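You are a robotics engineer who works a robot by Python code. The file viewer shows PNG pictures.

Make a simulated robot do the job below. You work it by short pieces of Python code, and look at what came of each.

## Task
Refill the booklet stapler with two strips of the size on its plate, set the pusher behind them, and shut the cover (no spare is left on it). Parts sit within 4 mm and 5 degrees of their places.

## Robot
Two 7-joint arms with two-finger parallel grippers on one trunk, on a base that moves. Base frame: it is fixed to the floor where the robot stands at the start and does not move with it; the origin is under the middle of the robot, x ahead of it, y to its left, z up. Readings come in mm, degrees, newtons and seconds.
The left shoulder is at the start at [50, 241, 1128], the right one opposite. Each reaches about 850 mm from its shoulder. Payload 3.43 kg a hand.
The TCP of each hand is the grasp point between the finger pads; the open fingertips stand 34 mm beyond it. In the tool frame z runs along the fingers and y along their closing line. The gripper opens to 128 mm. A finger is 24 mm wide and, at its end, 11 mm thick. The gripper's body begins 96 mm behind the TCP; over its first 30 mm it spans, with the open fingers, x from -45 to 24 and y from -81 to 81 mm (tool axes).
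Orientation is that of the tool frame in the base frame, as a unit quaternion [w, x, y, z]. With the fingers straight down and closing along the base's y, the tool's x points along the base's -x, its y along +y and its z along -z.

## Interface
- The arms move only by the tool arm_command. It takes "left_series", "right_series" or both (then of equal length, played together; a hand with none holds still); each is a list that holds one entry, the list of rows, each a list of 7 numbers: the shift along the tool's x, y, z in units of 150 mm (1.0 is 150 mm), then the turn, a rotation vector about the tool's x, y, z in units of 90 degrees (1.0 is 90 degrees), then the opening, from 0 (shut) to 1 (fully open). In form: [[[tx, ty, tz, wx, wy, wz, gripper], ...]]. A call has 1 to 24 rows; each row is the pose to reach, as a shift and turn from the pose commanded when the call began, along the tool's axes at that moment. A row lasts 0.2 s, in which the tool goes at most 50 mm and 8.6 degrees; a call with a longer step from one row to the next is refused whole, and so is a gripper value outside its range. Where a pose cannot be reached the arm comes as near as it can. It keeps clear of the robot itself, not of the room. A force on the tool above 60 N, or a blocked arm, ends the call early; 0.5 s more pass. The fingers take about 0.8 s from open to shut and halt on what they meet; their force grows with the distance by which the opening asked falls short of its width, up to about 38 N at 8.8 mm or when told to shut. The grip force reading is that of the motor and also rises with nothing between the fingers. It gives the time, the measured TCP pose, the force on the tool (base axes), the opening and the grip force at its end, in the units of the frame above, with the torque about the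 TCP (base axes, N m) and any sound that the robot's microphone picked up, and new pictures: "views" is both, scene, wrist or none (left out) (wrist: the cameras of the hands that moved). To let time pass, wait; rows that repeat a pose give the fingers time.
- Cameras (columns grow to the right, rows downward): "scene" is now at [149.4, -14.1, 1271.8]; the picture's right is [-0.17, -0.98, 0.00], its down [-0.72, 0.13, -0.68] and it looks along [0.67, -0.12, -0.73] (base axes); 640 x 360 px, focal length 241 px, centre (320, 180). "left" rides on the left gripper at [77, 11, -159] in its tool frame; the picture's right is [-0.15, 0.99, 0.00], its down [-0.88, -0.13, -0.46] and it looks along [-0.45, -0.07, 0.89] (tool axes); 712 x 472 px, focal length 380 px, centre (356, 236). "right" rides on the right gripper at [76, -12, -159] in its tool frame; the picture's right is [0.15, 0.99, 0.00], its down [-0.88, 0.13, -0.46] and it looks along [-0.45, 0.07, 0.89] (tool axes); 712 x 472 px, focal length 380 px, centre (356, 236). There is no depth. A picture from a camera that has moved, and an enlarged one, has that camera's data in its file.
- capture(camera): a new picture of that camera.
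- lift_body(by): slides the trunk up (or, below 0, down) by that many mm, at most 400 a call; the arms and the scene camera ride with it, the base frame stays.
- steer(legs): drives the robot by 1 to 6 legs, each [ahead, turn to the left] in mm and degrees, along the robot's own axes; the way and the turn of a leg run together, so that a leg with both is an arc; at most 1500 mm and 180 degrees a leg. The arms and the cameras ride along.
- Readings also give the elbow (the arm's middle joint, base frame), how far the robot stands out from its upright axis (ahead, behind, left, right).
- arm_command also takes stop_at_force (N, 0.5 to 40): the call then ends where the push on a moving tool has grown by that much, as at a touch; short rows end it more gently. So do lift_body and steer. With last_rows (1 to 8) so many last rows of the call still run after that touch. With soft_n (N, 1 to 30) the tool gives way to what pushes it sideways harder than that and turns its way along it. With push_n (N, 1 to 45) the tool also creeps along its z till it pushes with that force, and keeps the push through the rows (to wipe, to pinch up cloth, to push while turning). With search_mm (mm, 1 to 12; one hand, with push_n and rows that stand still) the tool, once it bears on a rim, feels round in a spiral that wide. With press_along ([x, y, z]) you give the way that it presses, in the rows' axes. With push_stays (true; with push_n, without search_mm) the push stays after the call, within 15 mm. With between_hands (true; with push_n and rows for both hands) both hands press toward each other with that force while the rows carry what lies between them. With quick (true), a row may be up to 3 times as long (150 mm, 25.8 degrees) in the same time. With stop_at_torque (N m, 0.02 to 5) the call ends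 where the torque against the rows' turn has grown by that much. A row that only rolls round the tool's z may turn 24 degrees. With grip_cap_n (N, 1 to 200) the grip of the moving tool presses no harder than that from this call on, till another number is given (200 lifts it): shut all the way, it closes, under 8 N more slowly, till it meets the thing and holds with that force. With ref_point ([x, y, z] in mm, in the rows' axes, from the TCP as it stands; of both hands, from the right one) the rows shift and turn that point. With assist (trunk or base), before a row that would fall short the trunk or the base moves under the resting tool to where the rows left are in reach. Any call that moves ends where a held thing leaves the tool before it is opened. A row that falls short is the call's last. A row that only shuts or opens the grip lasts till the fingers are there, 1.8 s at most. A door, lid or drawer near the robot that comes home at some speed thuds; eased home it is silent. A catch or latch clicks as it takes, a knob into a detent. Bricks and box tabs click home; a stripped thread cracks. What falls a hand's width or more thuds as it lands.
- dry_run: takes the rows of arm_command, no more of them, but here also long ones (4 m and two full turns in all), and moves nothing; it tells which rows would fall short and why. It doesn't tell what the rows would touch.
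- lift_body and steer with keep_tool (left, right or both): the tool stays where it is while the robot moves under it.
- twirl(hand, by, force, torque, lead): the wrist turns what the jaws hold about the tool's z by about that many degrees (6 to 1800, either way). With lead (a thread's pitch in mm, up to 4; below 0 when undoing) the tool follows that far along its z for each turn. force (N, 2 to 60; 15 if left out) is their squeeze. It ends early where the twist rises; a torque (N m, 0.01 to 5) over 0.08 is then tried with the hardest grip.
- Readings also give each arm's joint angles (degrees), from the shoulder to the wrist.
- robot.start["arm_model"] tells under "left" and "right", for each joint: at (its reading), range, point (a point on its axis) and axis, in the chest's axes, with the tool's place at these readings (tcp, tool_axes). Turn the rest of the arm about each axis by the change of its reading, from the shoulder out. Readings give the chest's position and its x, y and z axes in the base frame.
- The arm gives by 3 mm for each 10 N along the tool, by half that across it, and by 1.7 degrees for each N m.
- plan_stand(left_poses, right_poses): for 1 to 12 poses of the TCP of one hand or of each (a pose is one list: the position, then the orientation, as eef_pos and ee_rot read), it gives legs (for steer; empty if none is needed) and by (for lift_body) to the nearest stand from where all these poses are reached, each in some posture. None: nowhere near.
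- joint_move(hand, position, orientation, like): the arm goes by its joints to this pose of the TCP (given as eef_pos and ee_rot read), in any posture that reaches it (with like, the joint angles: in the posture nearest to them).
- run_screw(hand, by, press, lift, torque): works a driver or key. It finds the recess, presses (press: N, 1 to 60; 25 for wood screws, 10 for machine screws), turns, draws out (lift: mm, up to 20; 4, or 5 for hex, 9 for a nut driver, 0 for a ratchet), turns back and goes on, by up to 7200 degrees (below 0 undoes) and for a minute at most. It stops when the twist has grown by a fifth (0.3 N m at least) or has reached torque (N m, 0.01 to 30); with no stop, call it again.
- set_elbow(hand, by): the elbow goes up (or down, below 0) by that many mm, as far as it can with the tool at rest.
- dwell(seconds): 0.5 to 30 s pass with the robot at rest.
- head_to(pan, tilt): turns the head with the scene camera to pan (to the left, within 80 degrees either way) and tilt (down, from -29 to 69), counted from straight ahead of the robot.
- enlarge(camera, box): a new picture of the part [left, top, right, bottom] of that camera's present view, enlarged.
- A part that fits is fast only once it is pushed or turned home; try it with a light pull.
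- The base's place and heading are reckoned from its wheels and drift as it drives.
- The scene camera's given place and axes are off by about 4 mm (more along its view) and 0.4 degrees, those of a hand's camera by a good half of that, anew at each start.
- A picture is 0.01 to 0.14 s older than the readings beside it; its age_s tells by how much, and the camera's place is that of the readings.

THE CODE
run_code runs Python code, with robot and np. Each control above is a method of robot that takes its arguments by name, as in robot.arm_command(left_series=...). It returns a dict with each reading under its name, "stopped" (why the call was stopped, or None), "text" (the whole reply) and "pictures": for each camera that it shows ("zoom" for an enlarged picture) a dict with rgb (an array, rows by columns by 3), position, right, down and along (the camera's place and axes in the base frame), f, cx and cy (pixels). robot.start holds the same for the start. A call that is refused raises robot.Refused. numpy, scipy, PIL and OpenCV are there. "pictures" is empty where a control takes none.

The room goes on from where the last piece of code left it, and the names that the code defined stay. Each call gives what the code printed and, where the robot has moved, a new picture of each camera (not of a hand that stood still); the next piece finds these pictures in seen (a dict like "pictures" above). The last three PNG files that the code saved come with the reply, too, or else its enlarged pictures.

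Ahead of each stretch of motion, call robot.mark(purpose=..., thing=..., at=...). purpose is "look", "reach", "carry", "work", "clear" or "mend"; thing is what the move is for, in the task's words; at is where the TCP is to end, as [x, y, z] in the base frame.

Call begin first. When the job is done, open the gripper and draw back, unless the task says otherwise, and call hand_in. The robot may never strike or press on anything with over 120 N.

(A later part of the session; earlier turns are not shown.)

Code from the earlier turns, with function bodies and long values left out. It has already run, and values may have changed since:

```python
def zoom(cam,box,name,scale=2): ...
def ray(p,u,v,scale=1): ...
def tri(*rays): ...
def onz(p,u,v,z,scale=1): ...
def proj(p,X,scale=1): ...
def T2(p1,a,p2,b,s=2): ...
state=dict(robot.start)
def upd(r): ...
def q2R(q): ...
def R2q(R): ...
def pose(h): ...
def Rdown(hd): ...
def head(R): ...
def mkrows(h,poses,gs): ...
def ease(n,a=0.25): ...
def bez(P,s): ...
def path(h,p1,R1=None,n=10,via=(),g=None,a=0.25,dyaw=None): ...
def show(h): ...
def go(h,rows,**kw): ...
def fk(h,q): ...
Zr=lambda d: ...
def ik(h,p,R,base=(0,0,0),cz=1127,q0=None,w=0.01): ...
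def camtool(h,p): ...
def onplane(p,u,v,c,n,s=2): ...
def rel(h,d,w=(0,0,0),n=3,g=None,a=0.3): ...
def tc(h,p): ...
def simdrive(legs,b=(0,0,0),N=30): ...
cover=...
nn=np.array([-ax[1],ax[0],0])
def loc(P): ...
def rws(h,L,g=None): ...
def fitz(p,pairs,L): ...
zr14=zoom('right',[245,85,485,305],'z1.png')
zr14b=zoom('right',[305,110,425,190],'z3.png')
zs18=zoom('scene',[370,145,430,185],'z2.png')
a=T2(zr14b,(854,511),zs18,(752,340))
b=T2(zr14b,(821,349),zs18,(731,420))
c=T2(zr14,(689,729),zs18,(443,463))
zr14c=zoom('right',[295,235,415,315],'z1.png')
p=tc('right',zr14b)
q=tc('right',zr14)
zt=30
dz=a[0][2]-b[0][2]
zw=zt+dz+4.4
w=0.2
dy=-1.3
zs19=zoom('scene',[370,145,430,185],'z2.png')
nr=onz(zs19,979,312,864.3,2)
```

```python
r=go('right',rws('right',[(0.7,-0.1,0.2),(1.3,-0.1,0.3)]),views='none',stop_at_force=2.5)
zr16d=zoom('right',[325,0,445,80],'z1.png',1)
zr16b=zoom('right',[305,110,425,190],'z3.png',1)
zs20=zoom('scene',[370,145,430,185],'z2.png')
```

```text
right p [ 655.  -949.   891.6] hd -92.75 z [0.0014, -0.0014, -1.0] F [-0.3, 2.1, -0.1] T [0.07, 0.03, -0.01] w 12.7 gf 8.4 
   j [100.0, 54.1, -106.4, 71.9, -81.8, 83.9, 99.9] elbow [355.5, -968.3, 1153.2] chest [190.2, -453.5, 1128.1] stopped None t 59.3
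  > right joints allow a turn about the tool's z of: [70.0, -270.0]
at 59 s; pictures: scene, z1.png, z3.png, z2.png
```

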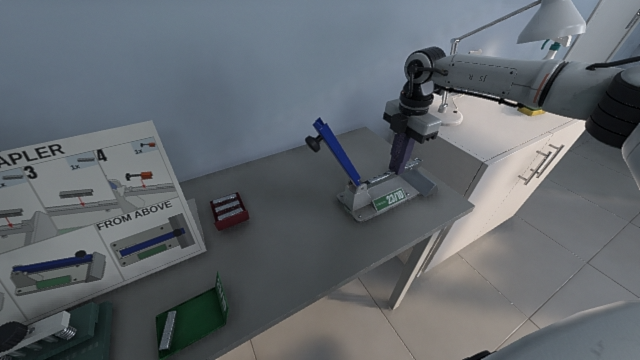

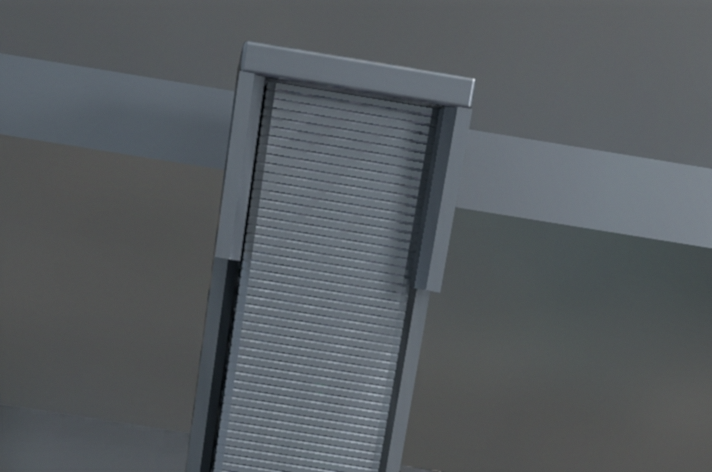

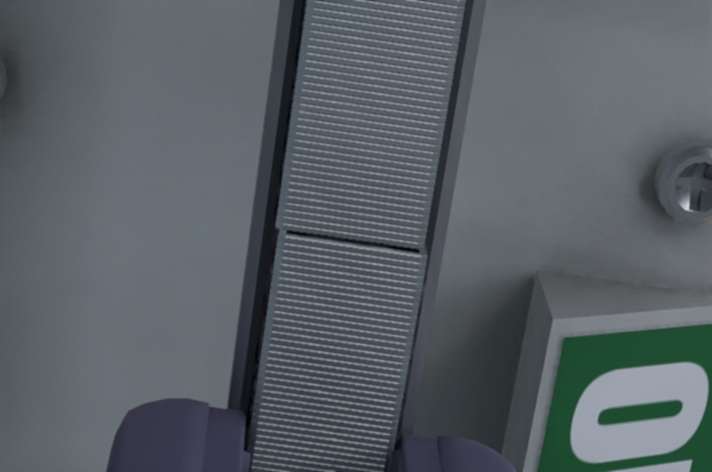

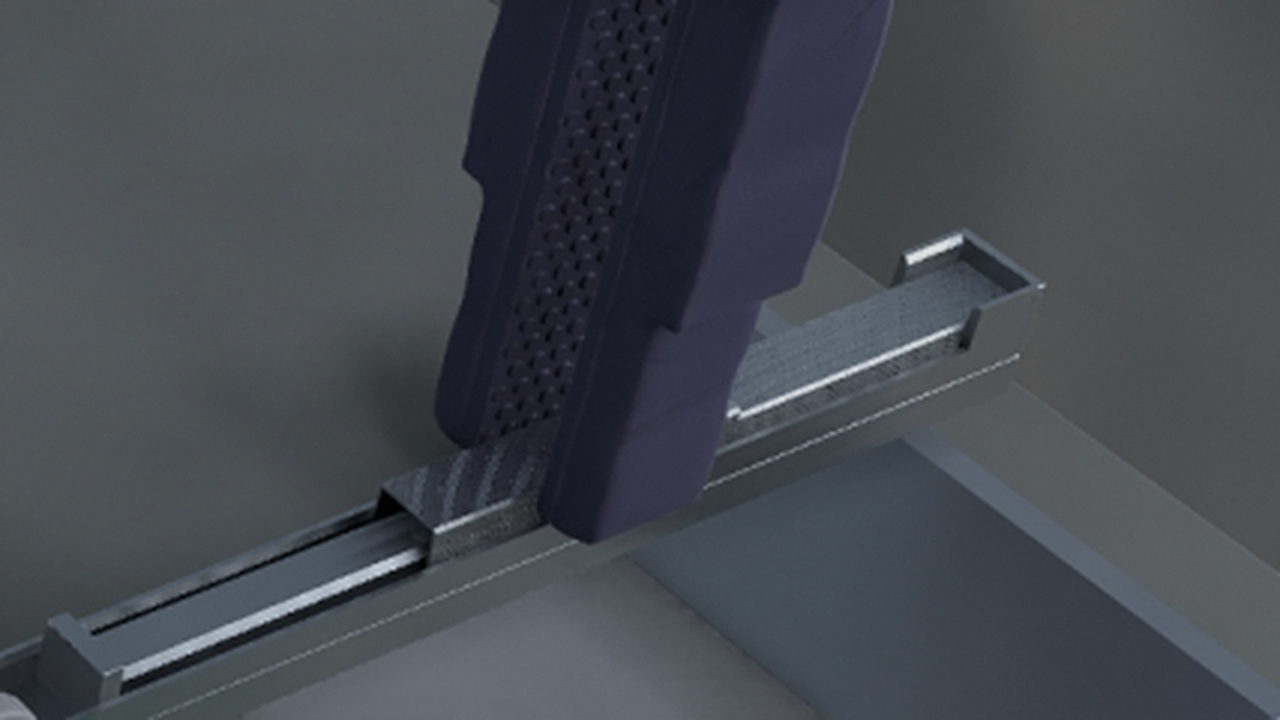

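```python
t,R=pose('right')
park=np.array([190,-453.5,0])+Zr(-9.2)@np.array([370,-250,1010])
robot.mark(purpose='clear',thing='second 23/10 staple strip',at=park.tolist())
r=go('right',rws('right',[(0,0,0)],g=22/128),views='none',grip_cap_n=200)
zr17=zoom('right',[245,0,485,320],'z1.png')
zr17c=zoom('right',[295,245,415,335],'z3.png',1)
r=go('right',path('right',park,n=12,via=[t+[0,0,110],[500,-900,1010]]),views='none')
zs21=zoom('scene',[360,145,430,190],'z2.png')
S3=robot.capture(camera='scene')['pictures']['scene']
print('cab top',onplane(S3,487,165,np.array([580.,-1311,0]),np.array([1.,0,0]),1),onplane(S3,487,165,np.array([580.,-1311,0]),np.array([0,1.,0]),1))
for y in (-1400,-1500,-1600,-1700): print('lamp head',onplane(S3,555,25,np.array([0,y,0.]),np.array([0,1.,0]),1))
print('lamp base',onz(S3,447,118,860))
```

```text
right p [ 654.9 -949.1  891.6] hd -92.75 z [0.0014, -0.0014, -1.0] F [0.0, 0.2, -0.3] T [-0.01, 0.01, 0.01] w 21.4 gf 0.1 
   j [100.0, 54.1, -106.4, 71.8, -81.8, 83.9, 99.9] elbow [355.5, -968.3, 1153.2] chest [190.2, -453.6, 1128.1] stopped None t 60.1
  > right joints allow a turn about the tool's z of: [70.0, -270.0]
right p [ 513.9 -761.2 1008.2] hd -92.75 z [0.0014, -0.0014, -1.0] F [-1.1, 0.0, -0.1] T [0.01, 0.0, -0.01] w 21.4 gf 0.0 
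   j [119.7, 59.9, -101.0, 120.0, -70.0, 95.5, 143.1] elbow [307.9, -977.9, 1208.0] chest [189.0, -454.1, 1127.1] stopped None t 63.0
  > right joints allow a turn about the tool's z of: [30.0, -320.0]
cab top [  580.   -1303.38   783.23] [  582.38 -1311.     778.48]
lamp head [  639.37 -1400.    1160.48]
lamp head [  673.92 -1500.    1147.24]
lamp head [  708.47 -1600.    1133.99]
lamp head [  743.01 -1700.    1120.75]
lamp base [  778.2  -1318.99   860.  ]
at 63 s; pictures: scene, right, z1.png, z3.png, z2.png
```

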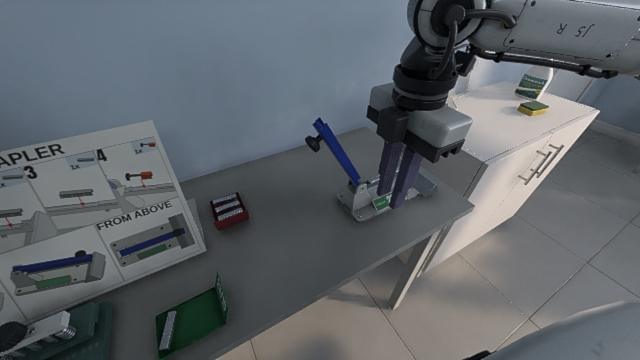

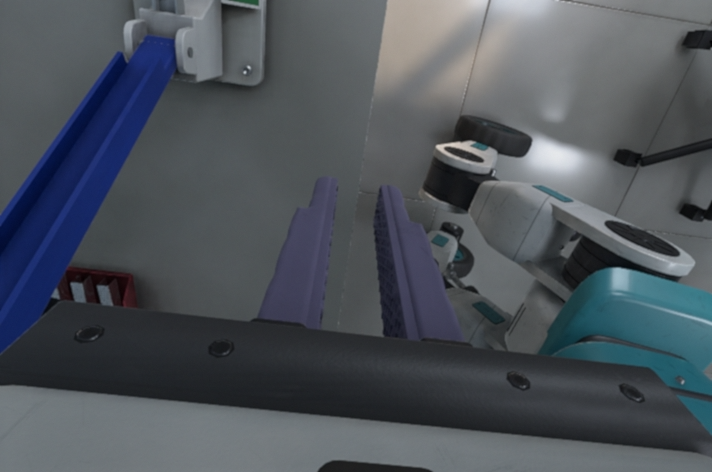

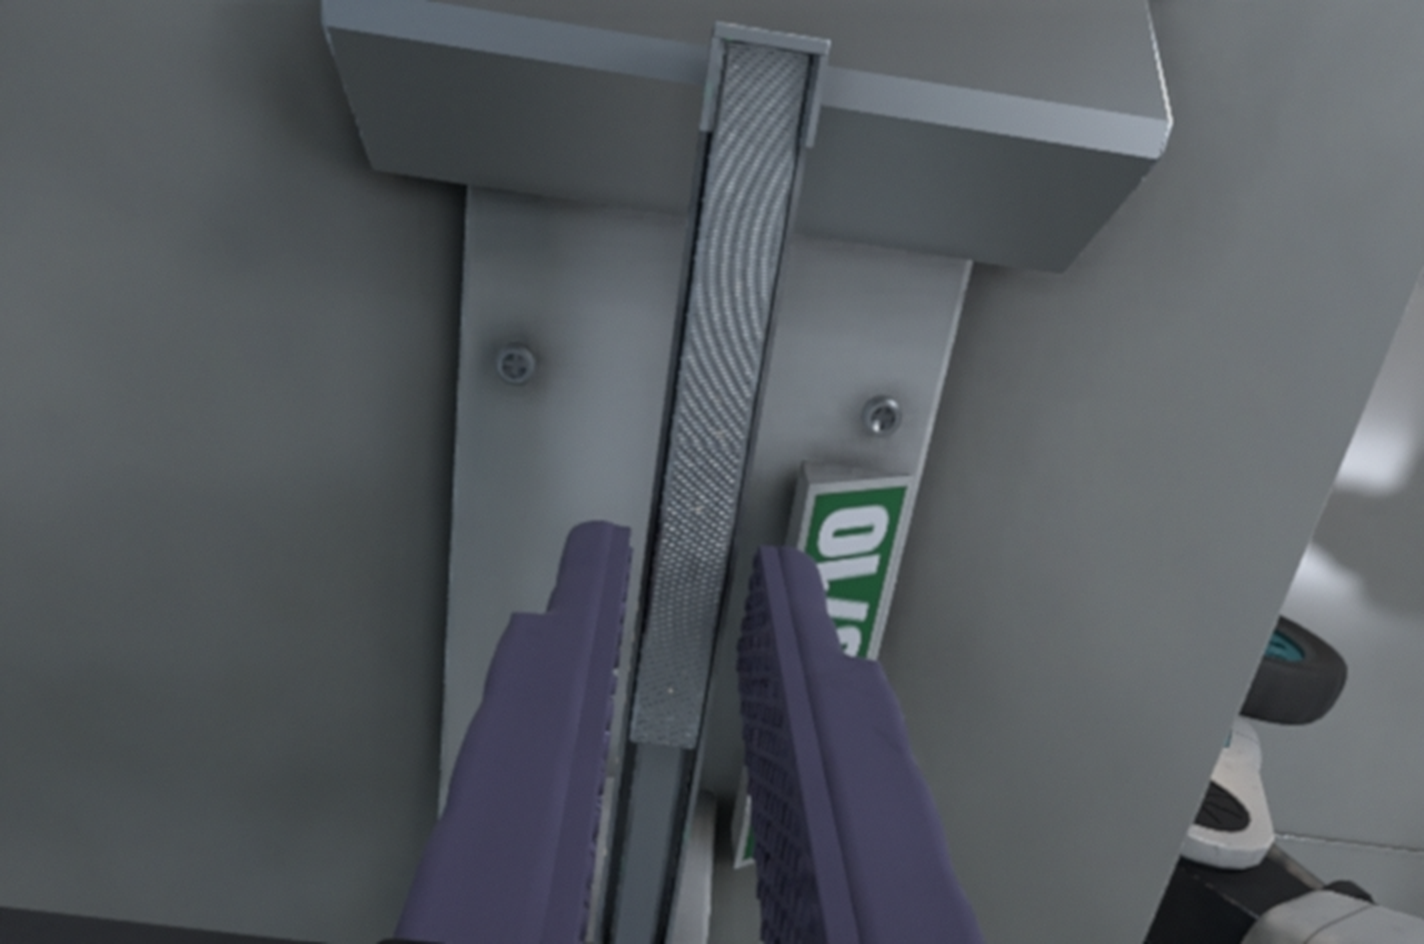

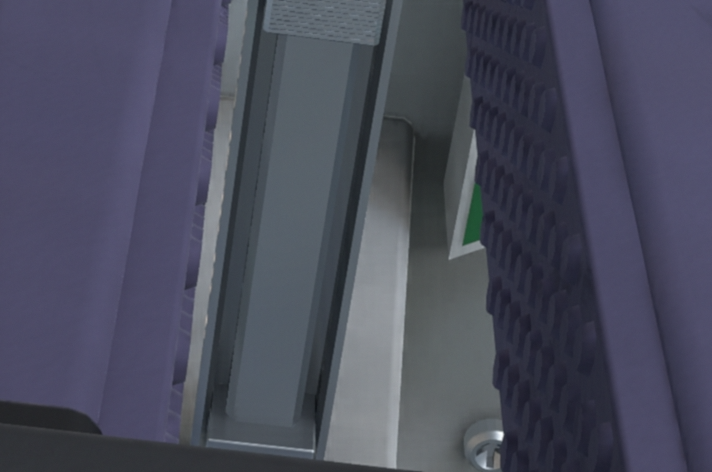

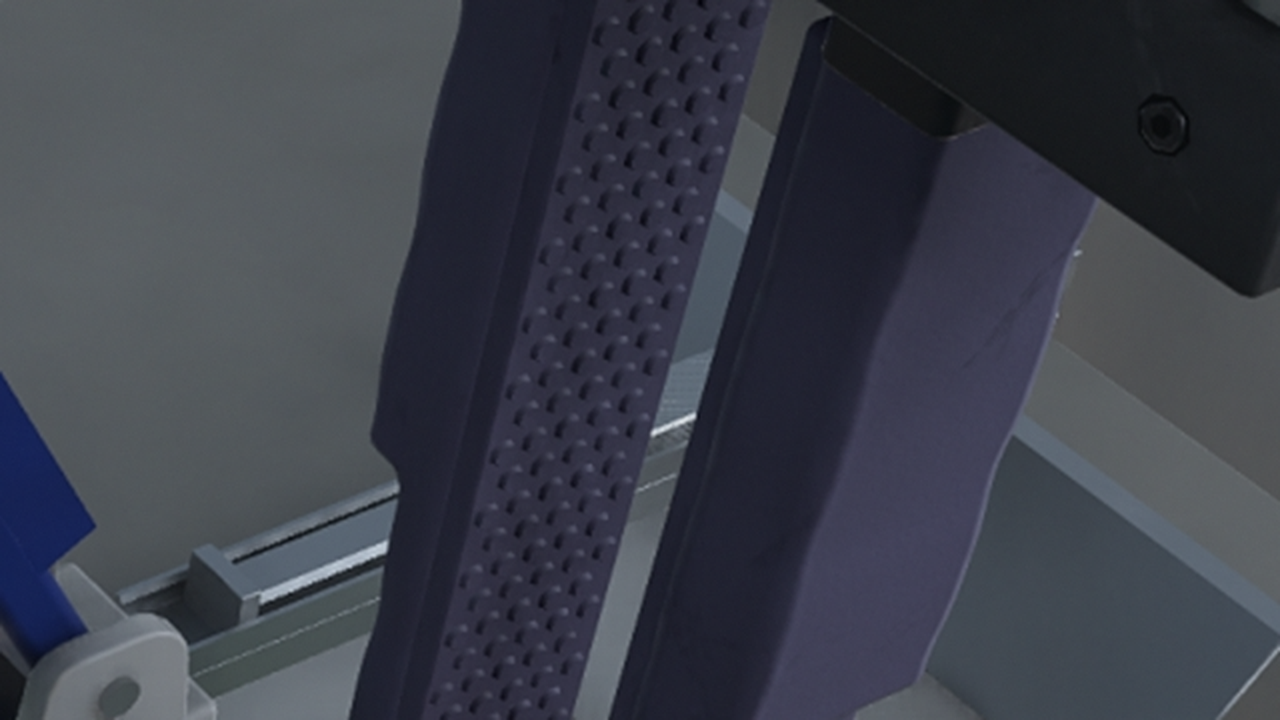

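```python
b0=state['robot x, y, heading'];print(b0,state['stands out'])
def armpts(h,q):
    p,R,pts=fk(h,q);o=[]
    for a,b,rad in [(pts[1],pts[3],55),(pts[3],pts[5],55)]:
        o+=[(*(a+(b-a)*s),rad) for s in np.linspace(0,1,12)]
    o+=[(*(p+R@np.array(v)),rad) for v,rad in [((0,60,-115),30),((0,-60,-115),30),((-25,0,-110),25),((80,0,-165),28),((0,0,25),22),((-35,0,35),10),((0,0,-20),25),((0,0,-60),30),((0,0,-180),45)]]
    return np.array(o)
legs=[[0,-85.5],[590,0],[0,90]]
P=simdrive(legs,b0);print(P[-1])
cov=cover+[0,-3,4]
for h in ('left','right'):
    A=armpts(h,state[h+'_joint angles']);m=1e9;ml=1e9
    for x,y,hh in P:
        W=A[:,:3]@Zr(hh).T+[x,y,1127]
        m=min(m,(np.linalg.norm(W[:,None]-cov[None],axis=2)-A[:,3:4]-17).min());ml=min(ml,(np.linalg.norm(W-[660,-1460,1150],axis=1)-A[:,3]-80).min())
    print(h,'cover',m,'lamp',ml)
for p in ([657,-905,892],[667,-693,1045],[655,-850,1110],[652,-1010,925]):
    q,e,pts=ik('left',p,Rdown(-92.5),P[-1],q0=[100,40,-100,80,-80,90,-40]);A=armpts('left',q);W=A[:,:3]@Zr(P[-1][2]).T+[*P[-1][:2],1127]
    print(q.round(0),round(e,1),pts[3].round(0),(np.linalg.norm(W[:,None]-cov[None],axis=2)-A[:,3:4]-17).min(1)[[*range(12,24,2),*range(24,33)]].round(0))
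```

```text
[187.7, -451.4, -9.3] [436.0, 280.0, 595.0, 564.0]
[  138.33 -1039.33    -4.8 ]
left cover 46.03642562301815 lamp 90.62821677914451
right cover 76.67817525467721 lamp 69.01045057307775
[  98.   35. -102.   90.  -83.   83.  -34.] 0.0 [ 483. -662. 1161.] [141. 105.  80.  72.  85. 112. 108. 107.  76. 191.  46.  24.  55.  69.
 111.]
[ 120.   55. -107.   79.  -75.  101.  -65.] 0.0 [ 398. -575. 1219.] [267. 226. 191. 163. 145. 141.  66.  66.  57. 112. -33.  14. -24.  -4.
  98.]
[ 128.   36. -109.   78.  -62.  100.  -48.] 0.0 [ 434. -657. 1282.] [251. 227. 213. 208. 214. 230. 174. 171. 150. 258.  93.  69. 111. 127.
 202.]
[ 103.   19. -103.   81.  -77.   84.  -28.] 0.0 [ 508. -748. 1189.] [133. 125. 132. 153. 183. 217. 211. 210. 184. 300. 154. 130. 164. 177.
 219.]
at 63 s; pictures: none, as the robot has not moved
```

```python
robot.mark(purpose='carry',thing='pusher',at=[657,-905,892])
r=upd(robot.steer(legs=legs));print(r['text'])
r=upd(robot.head_to(pan=20,tilt=42));S4=r['pictures']['scene']
```

```text
clock: 73.9
left_eef_pos: [457.6, -731.5, 1114.8]
left_ee_rot: [-0.001, -0.678, 0.735, 0.002]
left_force: [0.5, -0.4, -0.3]
left_ft_torque: [0.02, 0.0, -0.01]
left_grip_width: 12.4
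left_grip_force: 13.3
left_joint angles: [142.2, 72.3, -101.9, 118.3, -56.4, 115.2, -41.0]
left_elbow: [286.3, -527.9, 1213.7]
right_eef_pos: [511.3, -1315.0, 1009.5]
right_ee_rot: [0.001, 0.738, -0.675, 0.001]
right_force: [0.5, 0.9, -0.8]
right_ft_torque: [0.01, 0.0, 0.02]
right_grip_width: 21.4
right_grip_force: 0.1
right_joint angles: [119.6, 59.8, -100.9, 119.9, -69.9, 95.7, 143.2]
right_elbow: [338.0, -1557.0, 1209.3]
trunk travel left (down, up): [-299.0, 102.0]
robot x, y, heading: [151.2, -1054.7, -1.4]
stands out: [436.0, 280.0, 595.0, 563.0]
chest position: [148.4, -1052.7, 1125.9]
chest axes: [[0.9996, -0.0271, 0.0], [0.0271, 0.9996, 0.0001], [0.0, -0.0001, 1.0]]
head pan, tilt: [-22.1, 42.0]
at 75 s; pictures: scene, right, left
```

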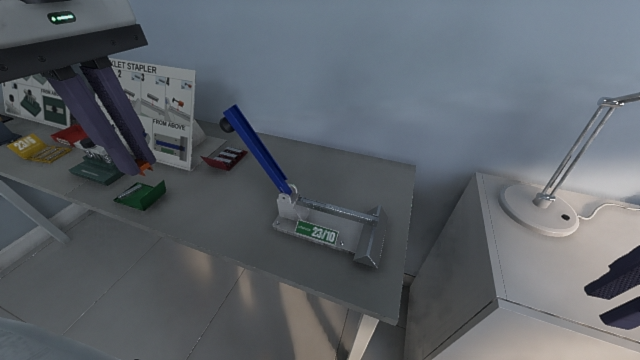

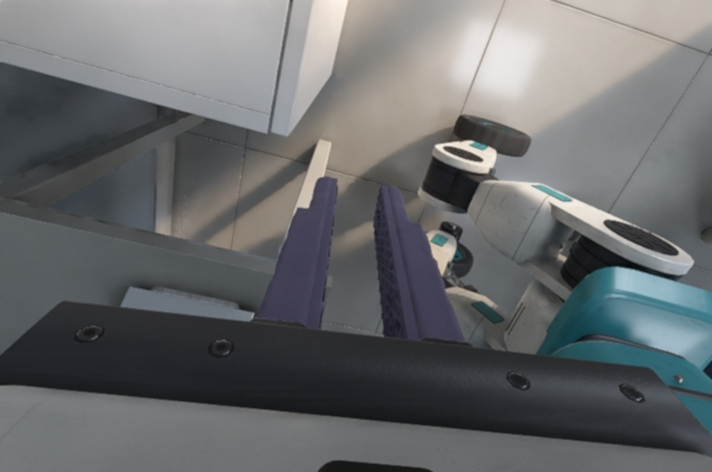

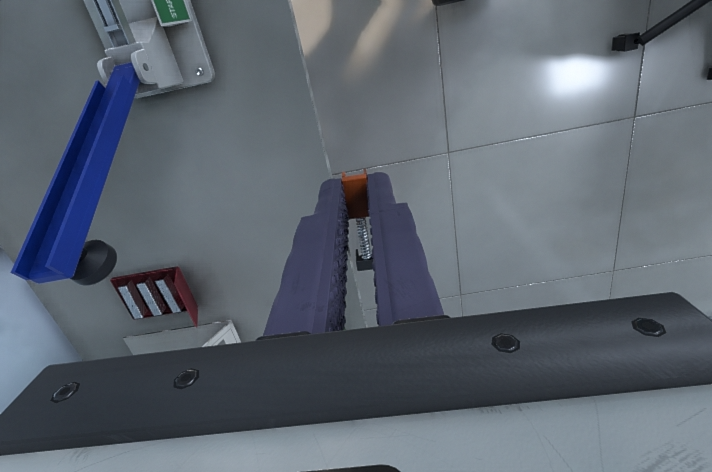

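```python
Ln=seen['left'];print('castor',onz(Ln,626,42,25))
zs22=zoom('scene',[270,175,395,245],'z1.png')
zl5=zoom('left',[70,0,230,106],'z2.png')
zs23=zoom('scene',[190,95,350,205],'z3.png')
```

```text
castor [-333.49 -625.25   25.  ]
at 75 s; pictures: z1.png, z2.png, z3.png
```

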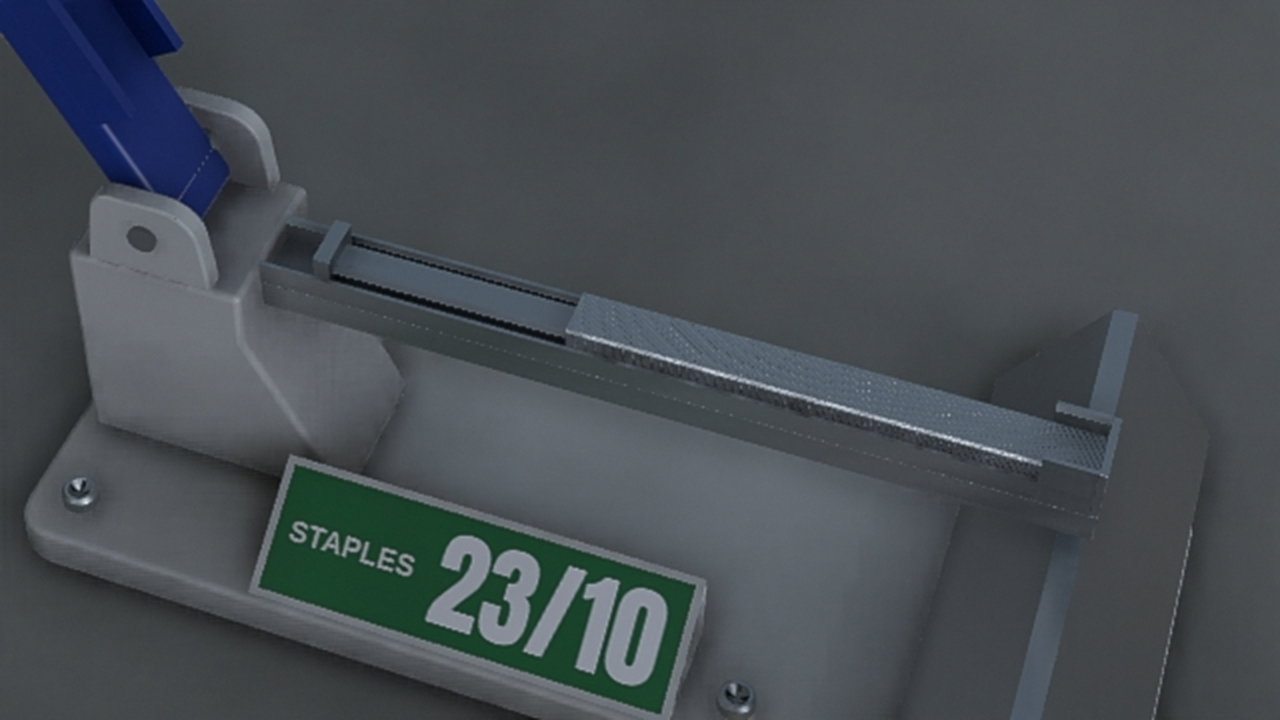

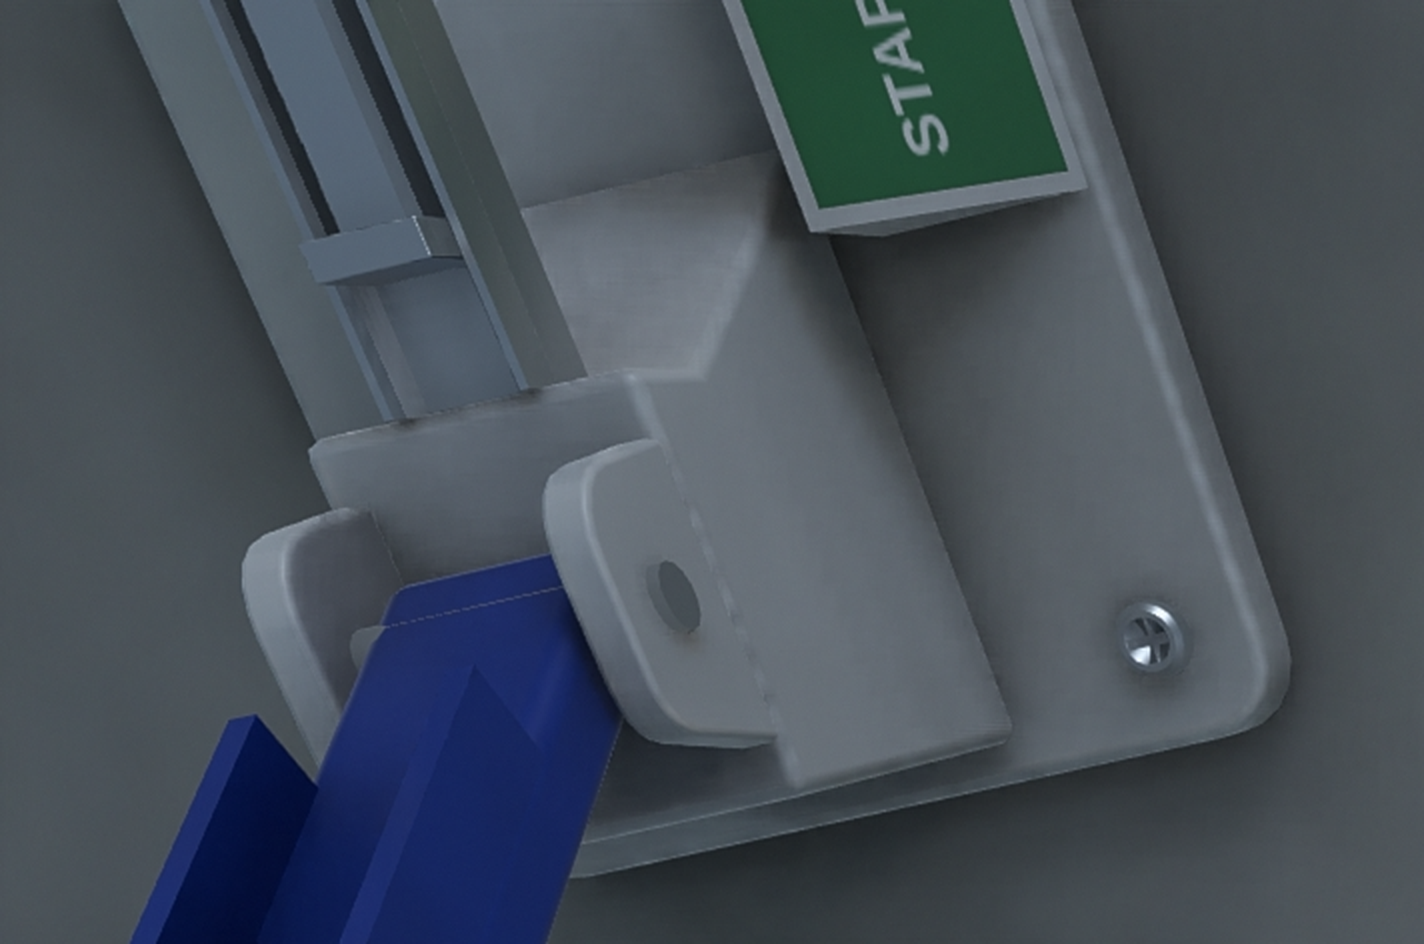

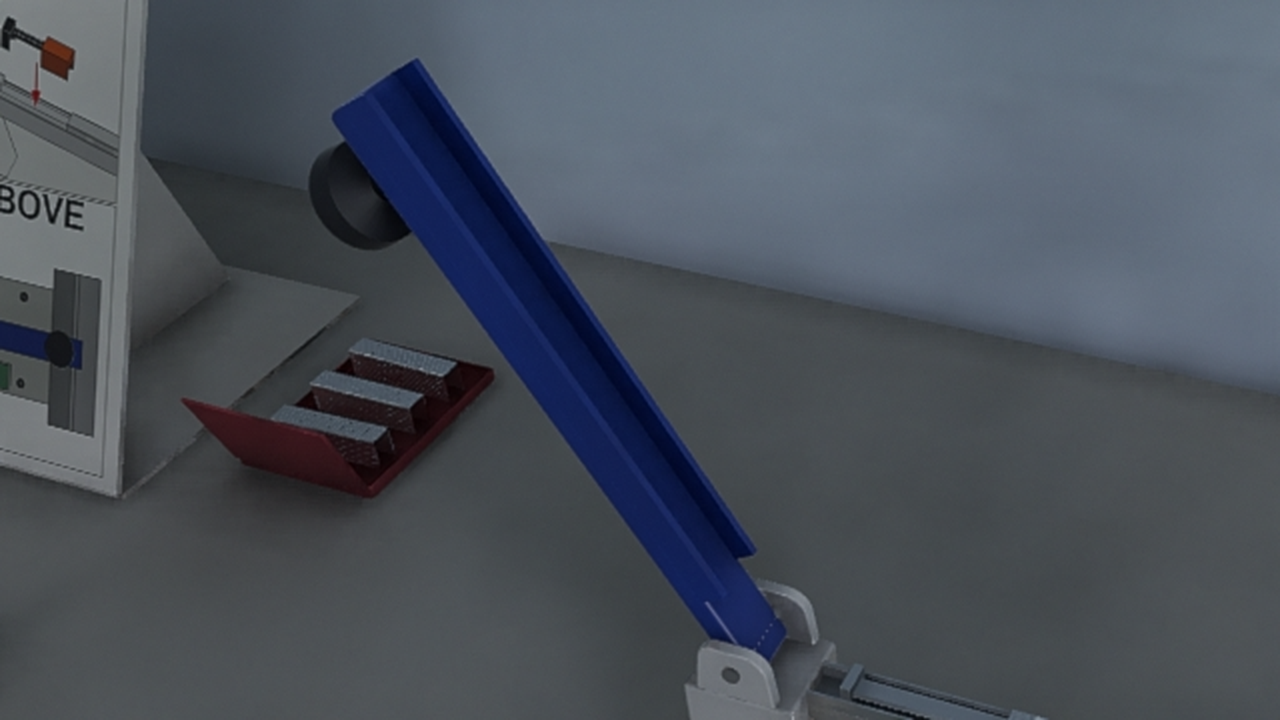

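```python
zl6=zoom('left',[0,200,150,300],'z1.png')
zs24=zoom('scene',[205,98,275,138],'z2.png')
zs25=zoom('scene',[110,140,180,185],'z3.png')
```

```text
at 75 s; pictures: z1.png, z2.png, z3.png
```

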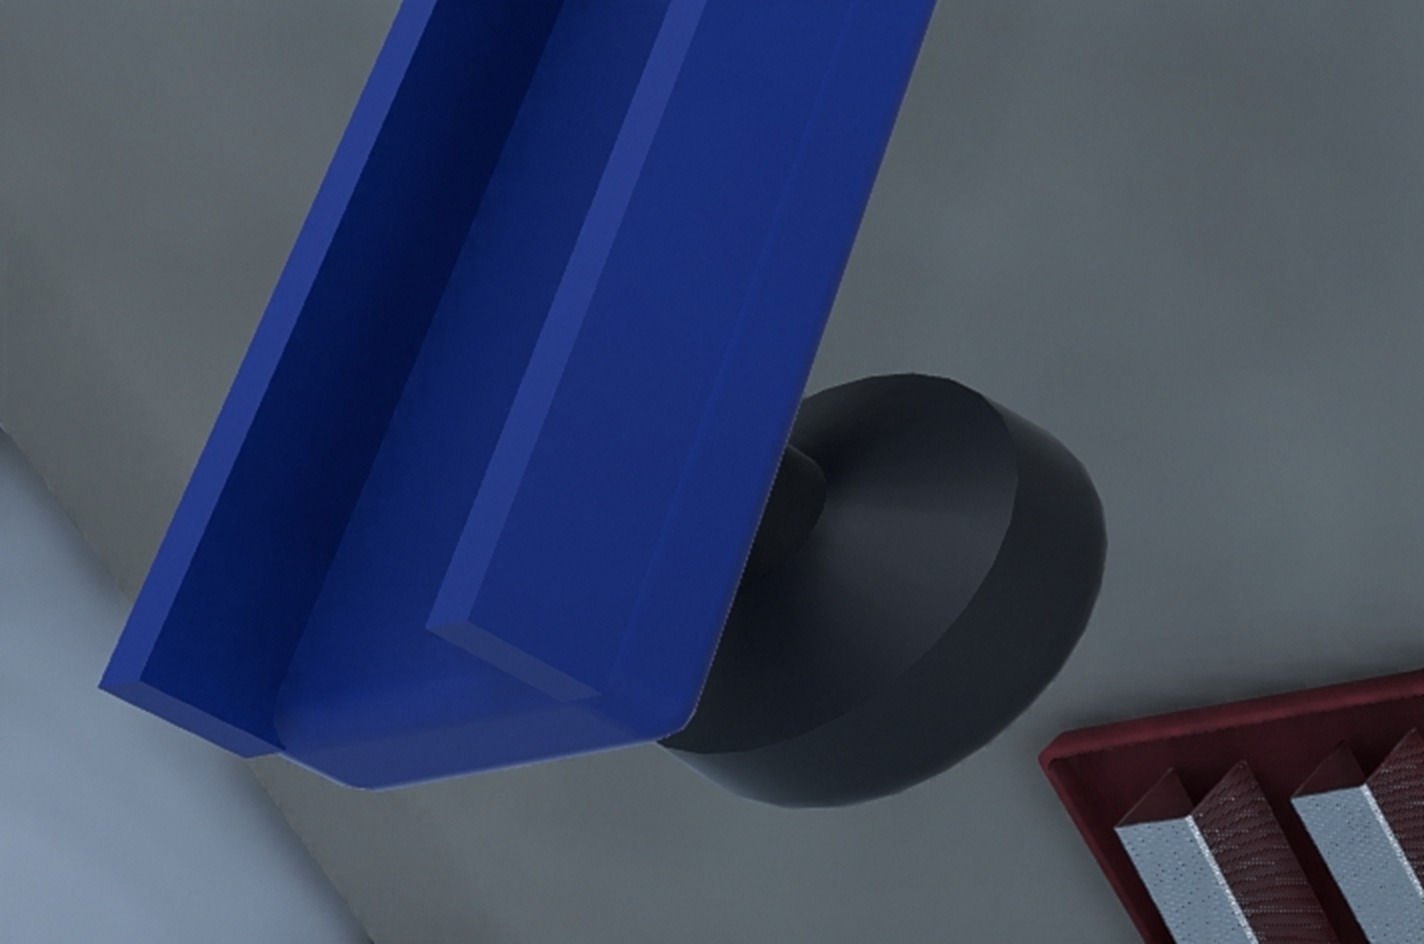

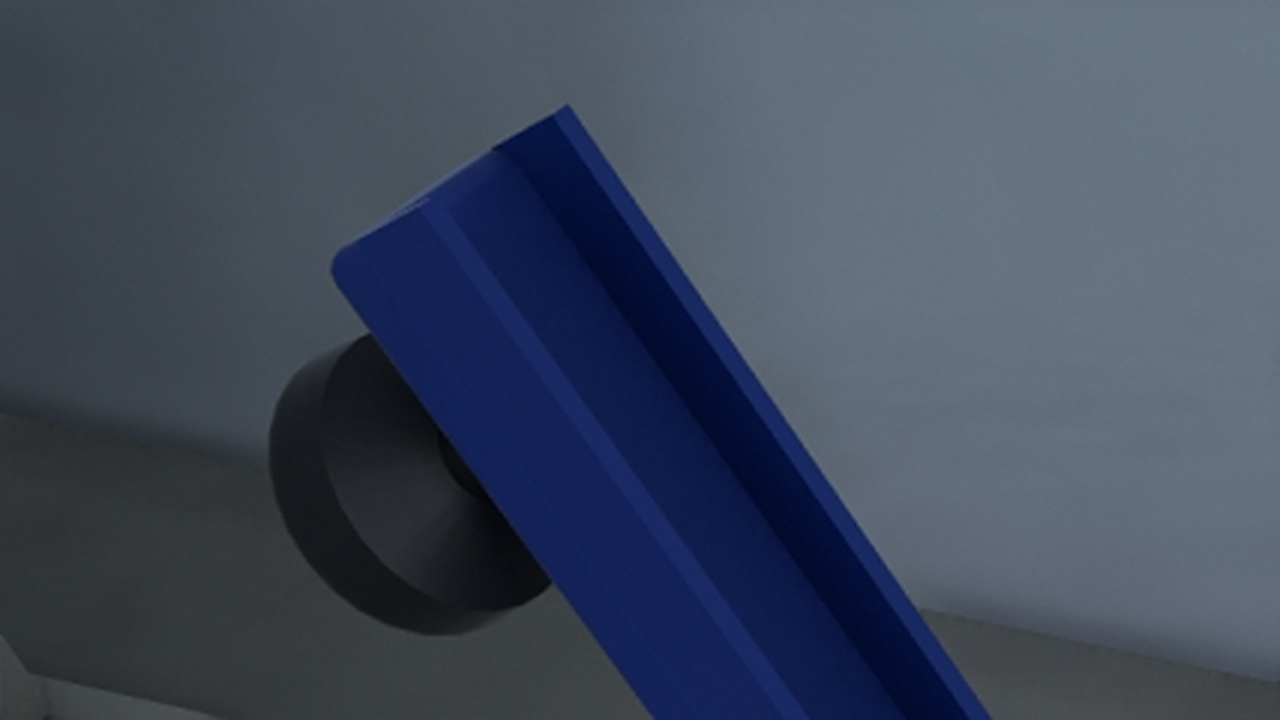

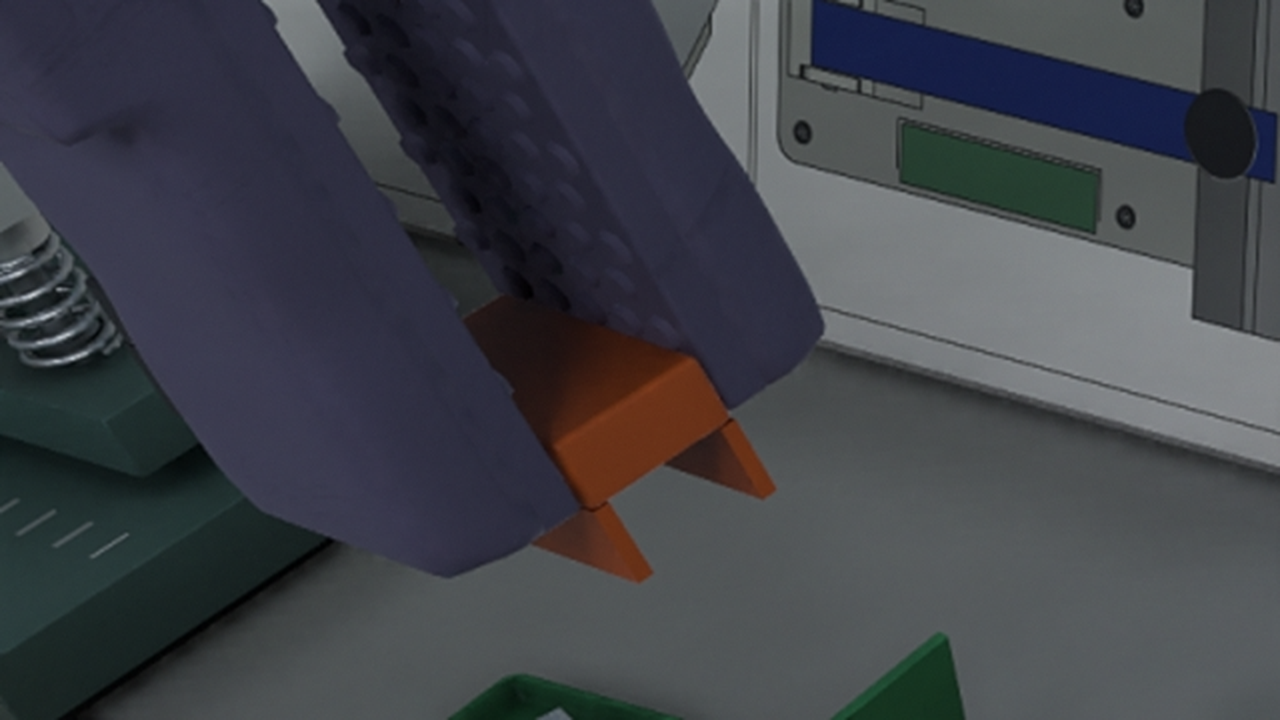

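```python
print('stop near front',T2(zl5,(416,216),zs22,(329,262)),'far front',T2(zl5,(302,242),zs22,(351,224)))
print('hinge pin near',T2(zl5,(678,597),zs22,(141,238)))
print('screw',T2(zl5,(1147,641),zs22,(78,489)),'plate',T2(zl5,(812,232),zs22,(290,455)))
print('cover top far',T2(zl6,(99,686),zs24,(569,104)),'near',T2(zl6,(469,621),zs24,(417,209)))
print('knob',T2(zl6,(868,591),zs24,(425,480)))
zl7=zoom('left',[290,150,470,280],'z1.png',1)
print('pusher front top',T2(zl7,(615,199),zs25,(551,448)),T2(zl7,(437,227),zs25,(694,357)),'bottom',T2(zl7,(611,138),zs25,(640,583)),T2(zl7,(439,162),zs25,(776,489)))
show('left')
for z in (858,860,862):
    a=(onz(zs22,566,332,z,2)+onz(zs22,585,292,z,2))/2;b=(onz(zs22,1110,477,z+4,2)+onz(zs22,1121,420,z+4,2))/2;c=(onz(zs22,329,262,z+1.3,2)+onz(zs22,351,224,z+1.3,2))/2
    print(z,a,b,c,np.degrees(np.arctan2(*(b-c)[1::-1])),np.linalg.norm((a-c)[:2]),np.linalg.norm((a-b)[:2]))
```

```text
stop near front (array([ 651.86, -868.56,  870.56]), array([1.8, 1.8])) far front (array([ 664.47, -869.01,  870.74]), array([1.8, 1.8]))
hinge pin near (array([ 638.78, -828.82,  878.02]), array([1.6, 1.6]))
screw (array([ 618.23, -814.6 ,  807.67]), array([2.1, 2.1])) plate (array([ 632.66, -864.03,  822.82]), array([2., 2.]))
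cover top far (array([ 676.92, -729.88, 1074.17]), array([1.4, 1.4])) near (array([ 650.64, -728.65, 1073.86]), array([1.5, 1.5]))
knob (array([ 664.44, -707.25, 1030.75]), array([1.1, 1.1]))
pusher front top (array([ 448.8 , -745.51, 1091.  ]), array([1.2, 1.2])) (array([ 461.32, -746.31, 1090.87]), array([1.1, 1.1])) bottom (array([ 448.76, -745.64, 1077.27]), array([1.1, 1.1])) (array([ 461.4 , -746.69, 1077.39]), array([1.2, 1.2]))
left p [ 457.6 -731.3 1114.8] hd -94.62 z [-0.0042, 0.0016, -1.0] F [0.4, 0.5, -0.3] T [-0.01, 0.01, -0.01] w 12.4 gf 13.2 
   j [142.2, 72.2, -101.9, 118.3, -56.4, 115.2, -41.0] elbow [286.3, -527.9, 1213.7] chest [148.4, -1052.6, 1125.9] stopped None t 75.4
858 [ 663.9  -922.18  858.  ] [  659.65 -1044.49   862.  ] [ 665.99 -863.85  859.3 ] -92.01032844402238 58.37149403794539 122.3797712021056
860 [ 662.17 -922.69  860.  ] [  657.92 -1044.41   864.  ] [ 664.24 -864.63  861.3 ] -92.01387989383295 58.0913130721324 121.79767993672743
862 [ 660.43 -923.19  862.  ] [  656.19 -1044.33   866.  ] [ 662.49 -865.42  863.3 ] -92.01746555398373 57.81113259743372 121.21559091930604
at 75 s; pictures: z1.png
```

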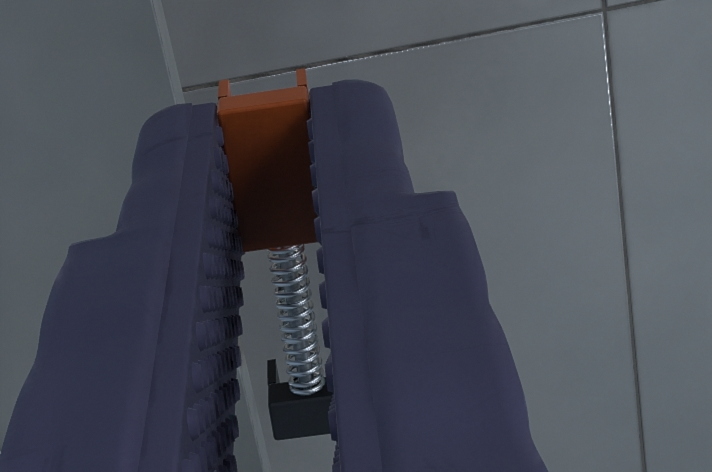

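```python
print((onz(zl5,416,216,861.5,2)+onz(zl5,302,242,861.5,2))/2)
cov=np.array([np.array([667,-826,868.])*(1-s)+s*np.array([670,-720,1066.]) for s in np.linspace(0,1,20)]+[[670,-705,1025.]])
B2=(148.4,-1052.6,-1.5)
t,R=pose('left');tg=np.array([663.5,-912.5,915]);via=[[490,-915,1080],tg+[0,-10,110]]
q=state['left_joint angles']
for p in bez([t,*via,tg],ease(16)):
    q,e,pts=ik('left',p,Rdown(-92),B2,q0=q);A=armpts('left',q);W=A[:,:3]@Zr(B2[2]).T+[*B2[:2],1126]
    D=(np.linalg.norm(W[:,None]-cov[None],axis=2)-A[:,3:4]-17).min(1);print(p.round(0),D.min().round(0),D.argmin())
rowsL=path('left',tg,Rdown(-92.0),n=16,via=via)
tx=robot.dry_run(left_series=[rowsL])['text'];print(tx)
assert 'every row' in tx
robot.mark(purpose='carry',thing='pusher',at=[663.5,-912.5,892])
r=go('left',rowsL,views='none')
zl8=zoom('left',[240,130,490,296],'z1.png')
zl8b=zoom('left',[295,130,415,210],'z3.png')
zs26=zoom('scene',[285,178,355,218],'z2.png')
```

```text
[ 664.92 -871.16  861.5 ]
[ 458. -735. 1114.] 174.0 28
[ 461. -747. 1112.] 173.0 28
[ 466. -766. 1108.] 170.0 25
[ 475. -792. 1101.] 167.0 28
[ 490. -819. 1092.] 159.0 29
[ 508. -844. 1082.] 147.0 29
[ 529. -865. 1070.] 134.0 29
[ 552. -883. 1056.] 120.0 29
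[ 577. -896. 1040.] 105.0 29
[ 601. -906. 1022.] 89.0 29
[ 625. -912. 1001.] 73.0 29
[ 645. -915.  976.] 57.0 29
[ 657. -915.  950.] 43.0 29
[ 662. -914.  931.] 32.0 29
[ 663. -913.  919.] 27.0 29
[ 664. -912.  915.] 26.0 29
every row is in reach
left p [ 663.2 -912.8  914.8] hd -91.94 z [0.0028, -0.0, -1.0] F [-0.2, 0.3, -1.3] T [0.04, -0.02, 0.02] w 12.4 gf 13.3 
   j [108.1, 29.6, -112.2, 87.3, -73.5, 78.1, -37.6] elbow [475.1, -681.1, 1209.3] chest [148.4, -1052.6, 1126.3] stopped None t 79.0
  > left joints allow a turn about the tool's z of: [130.0, -220.0]
at 79 s; pictures: scene, left, z1.png, z3.png, z2.png
```

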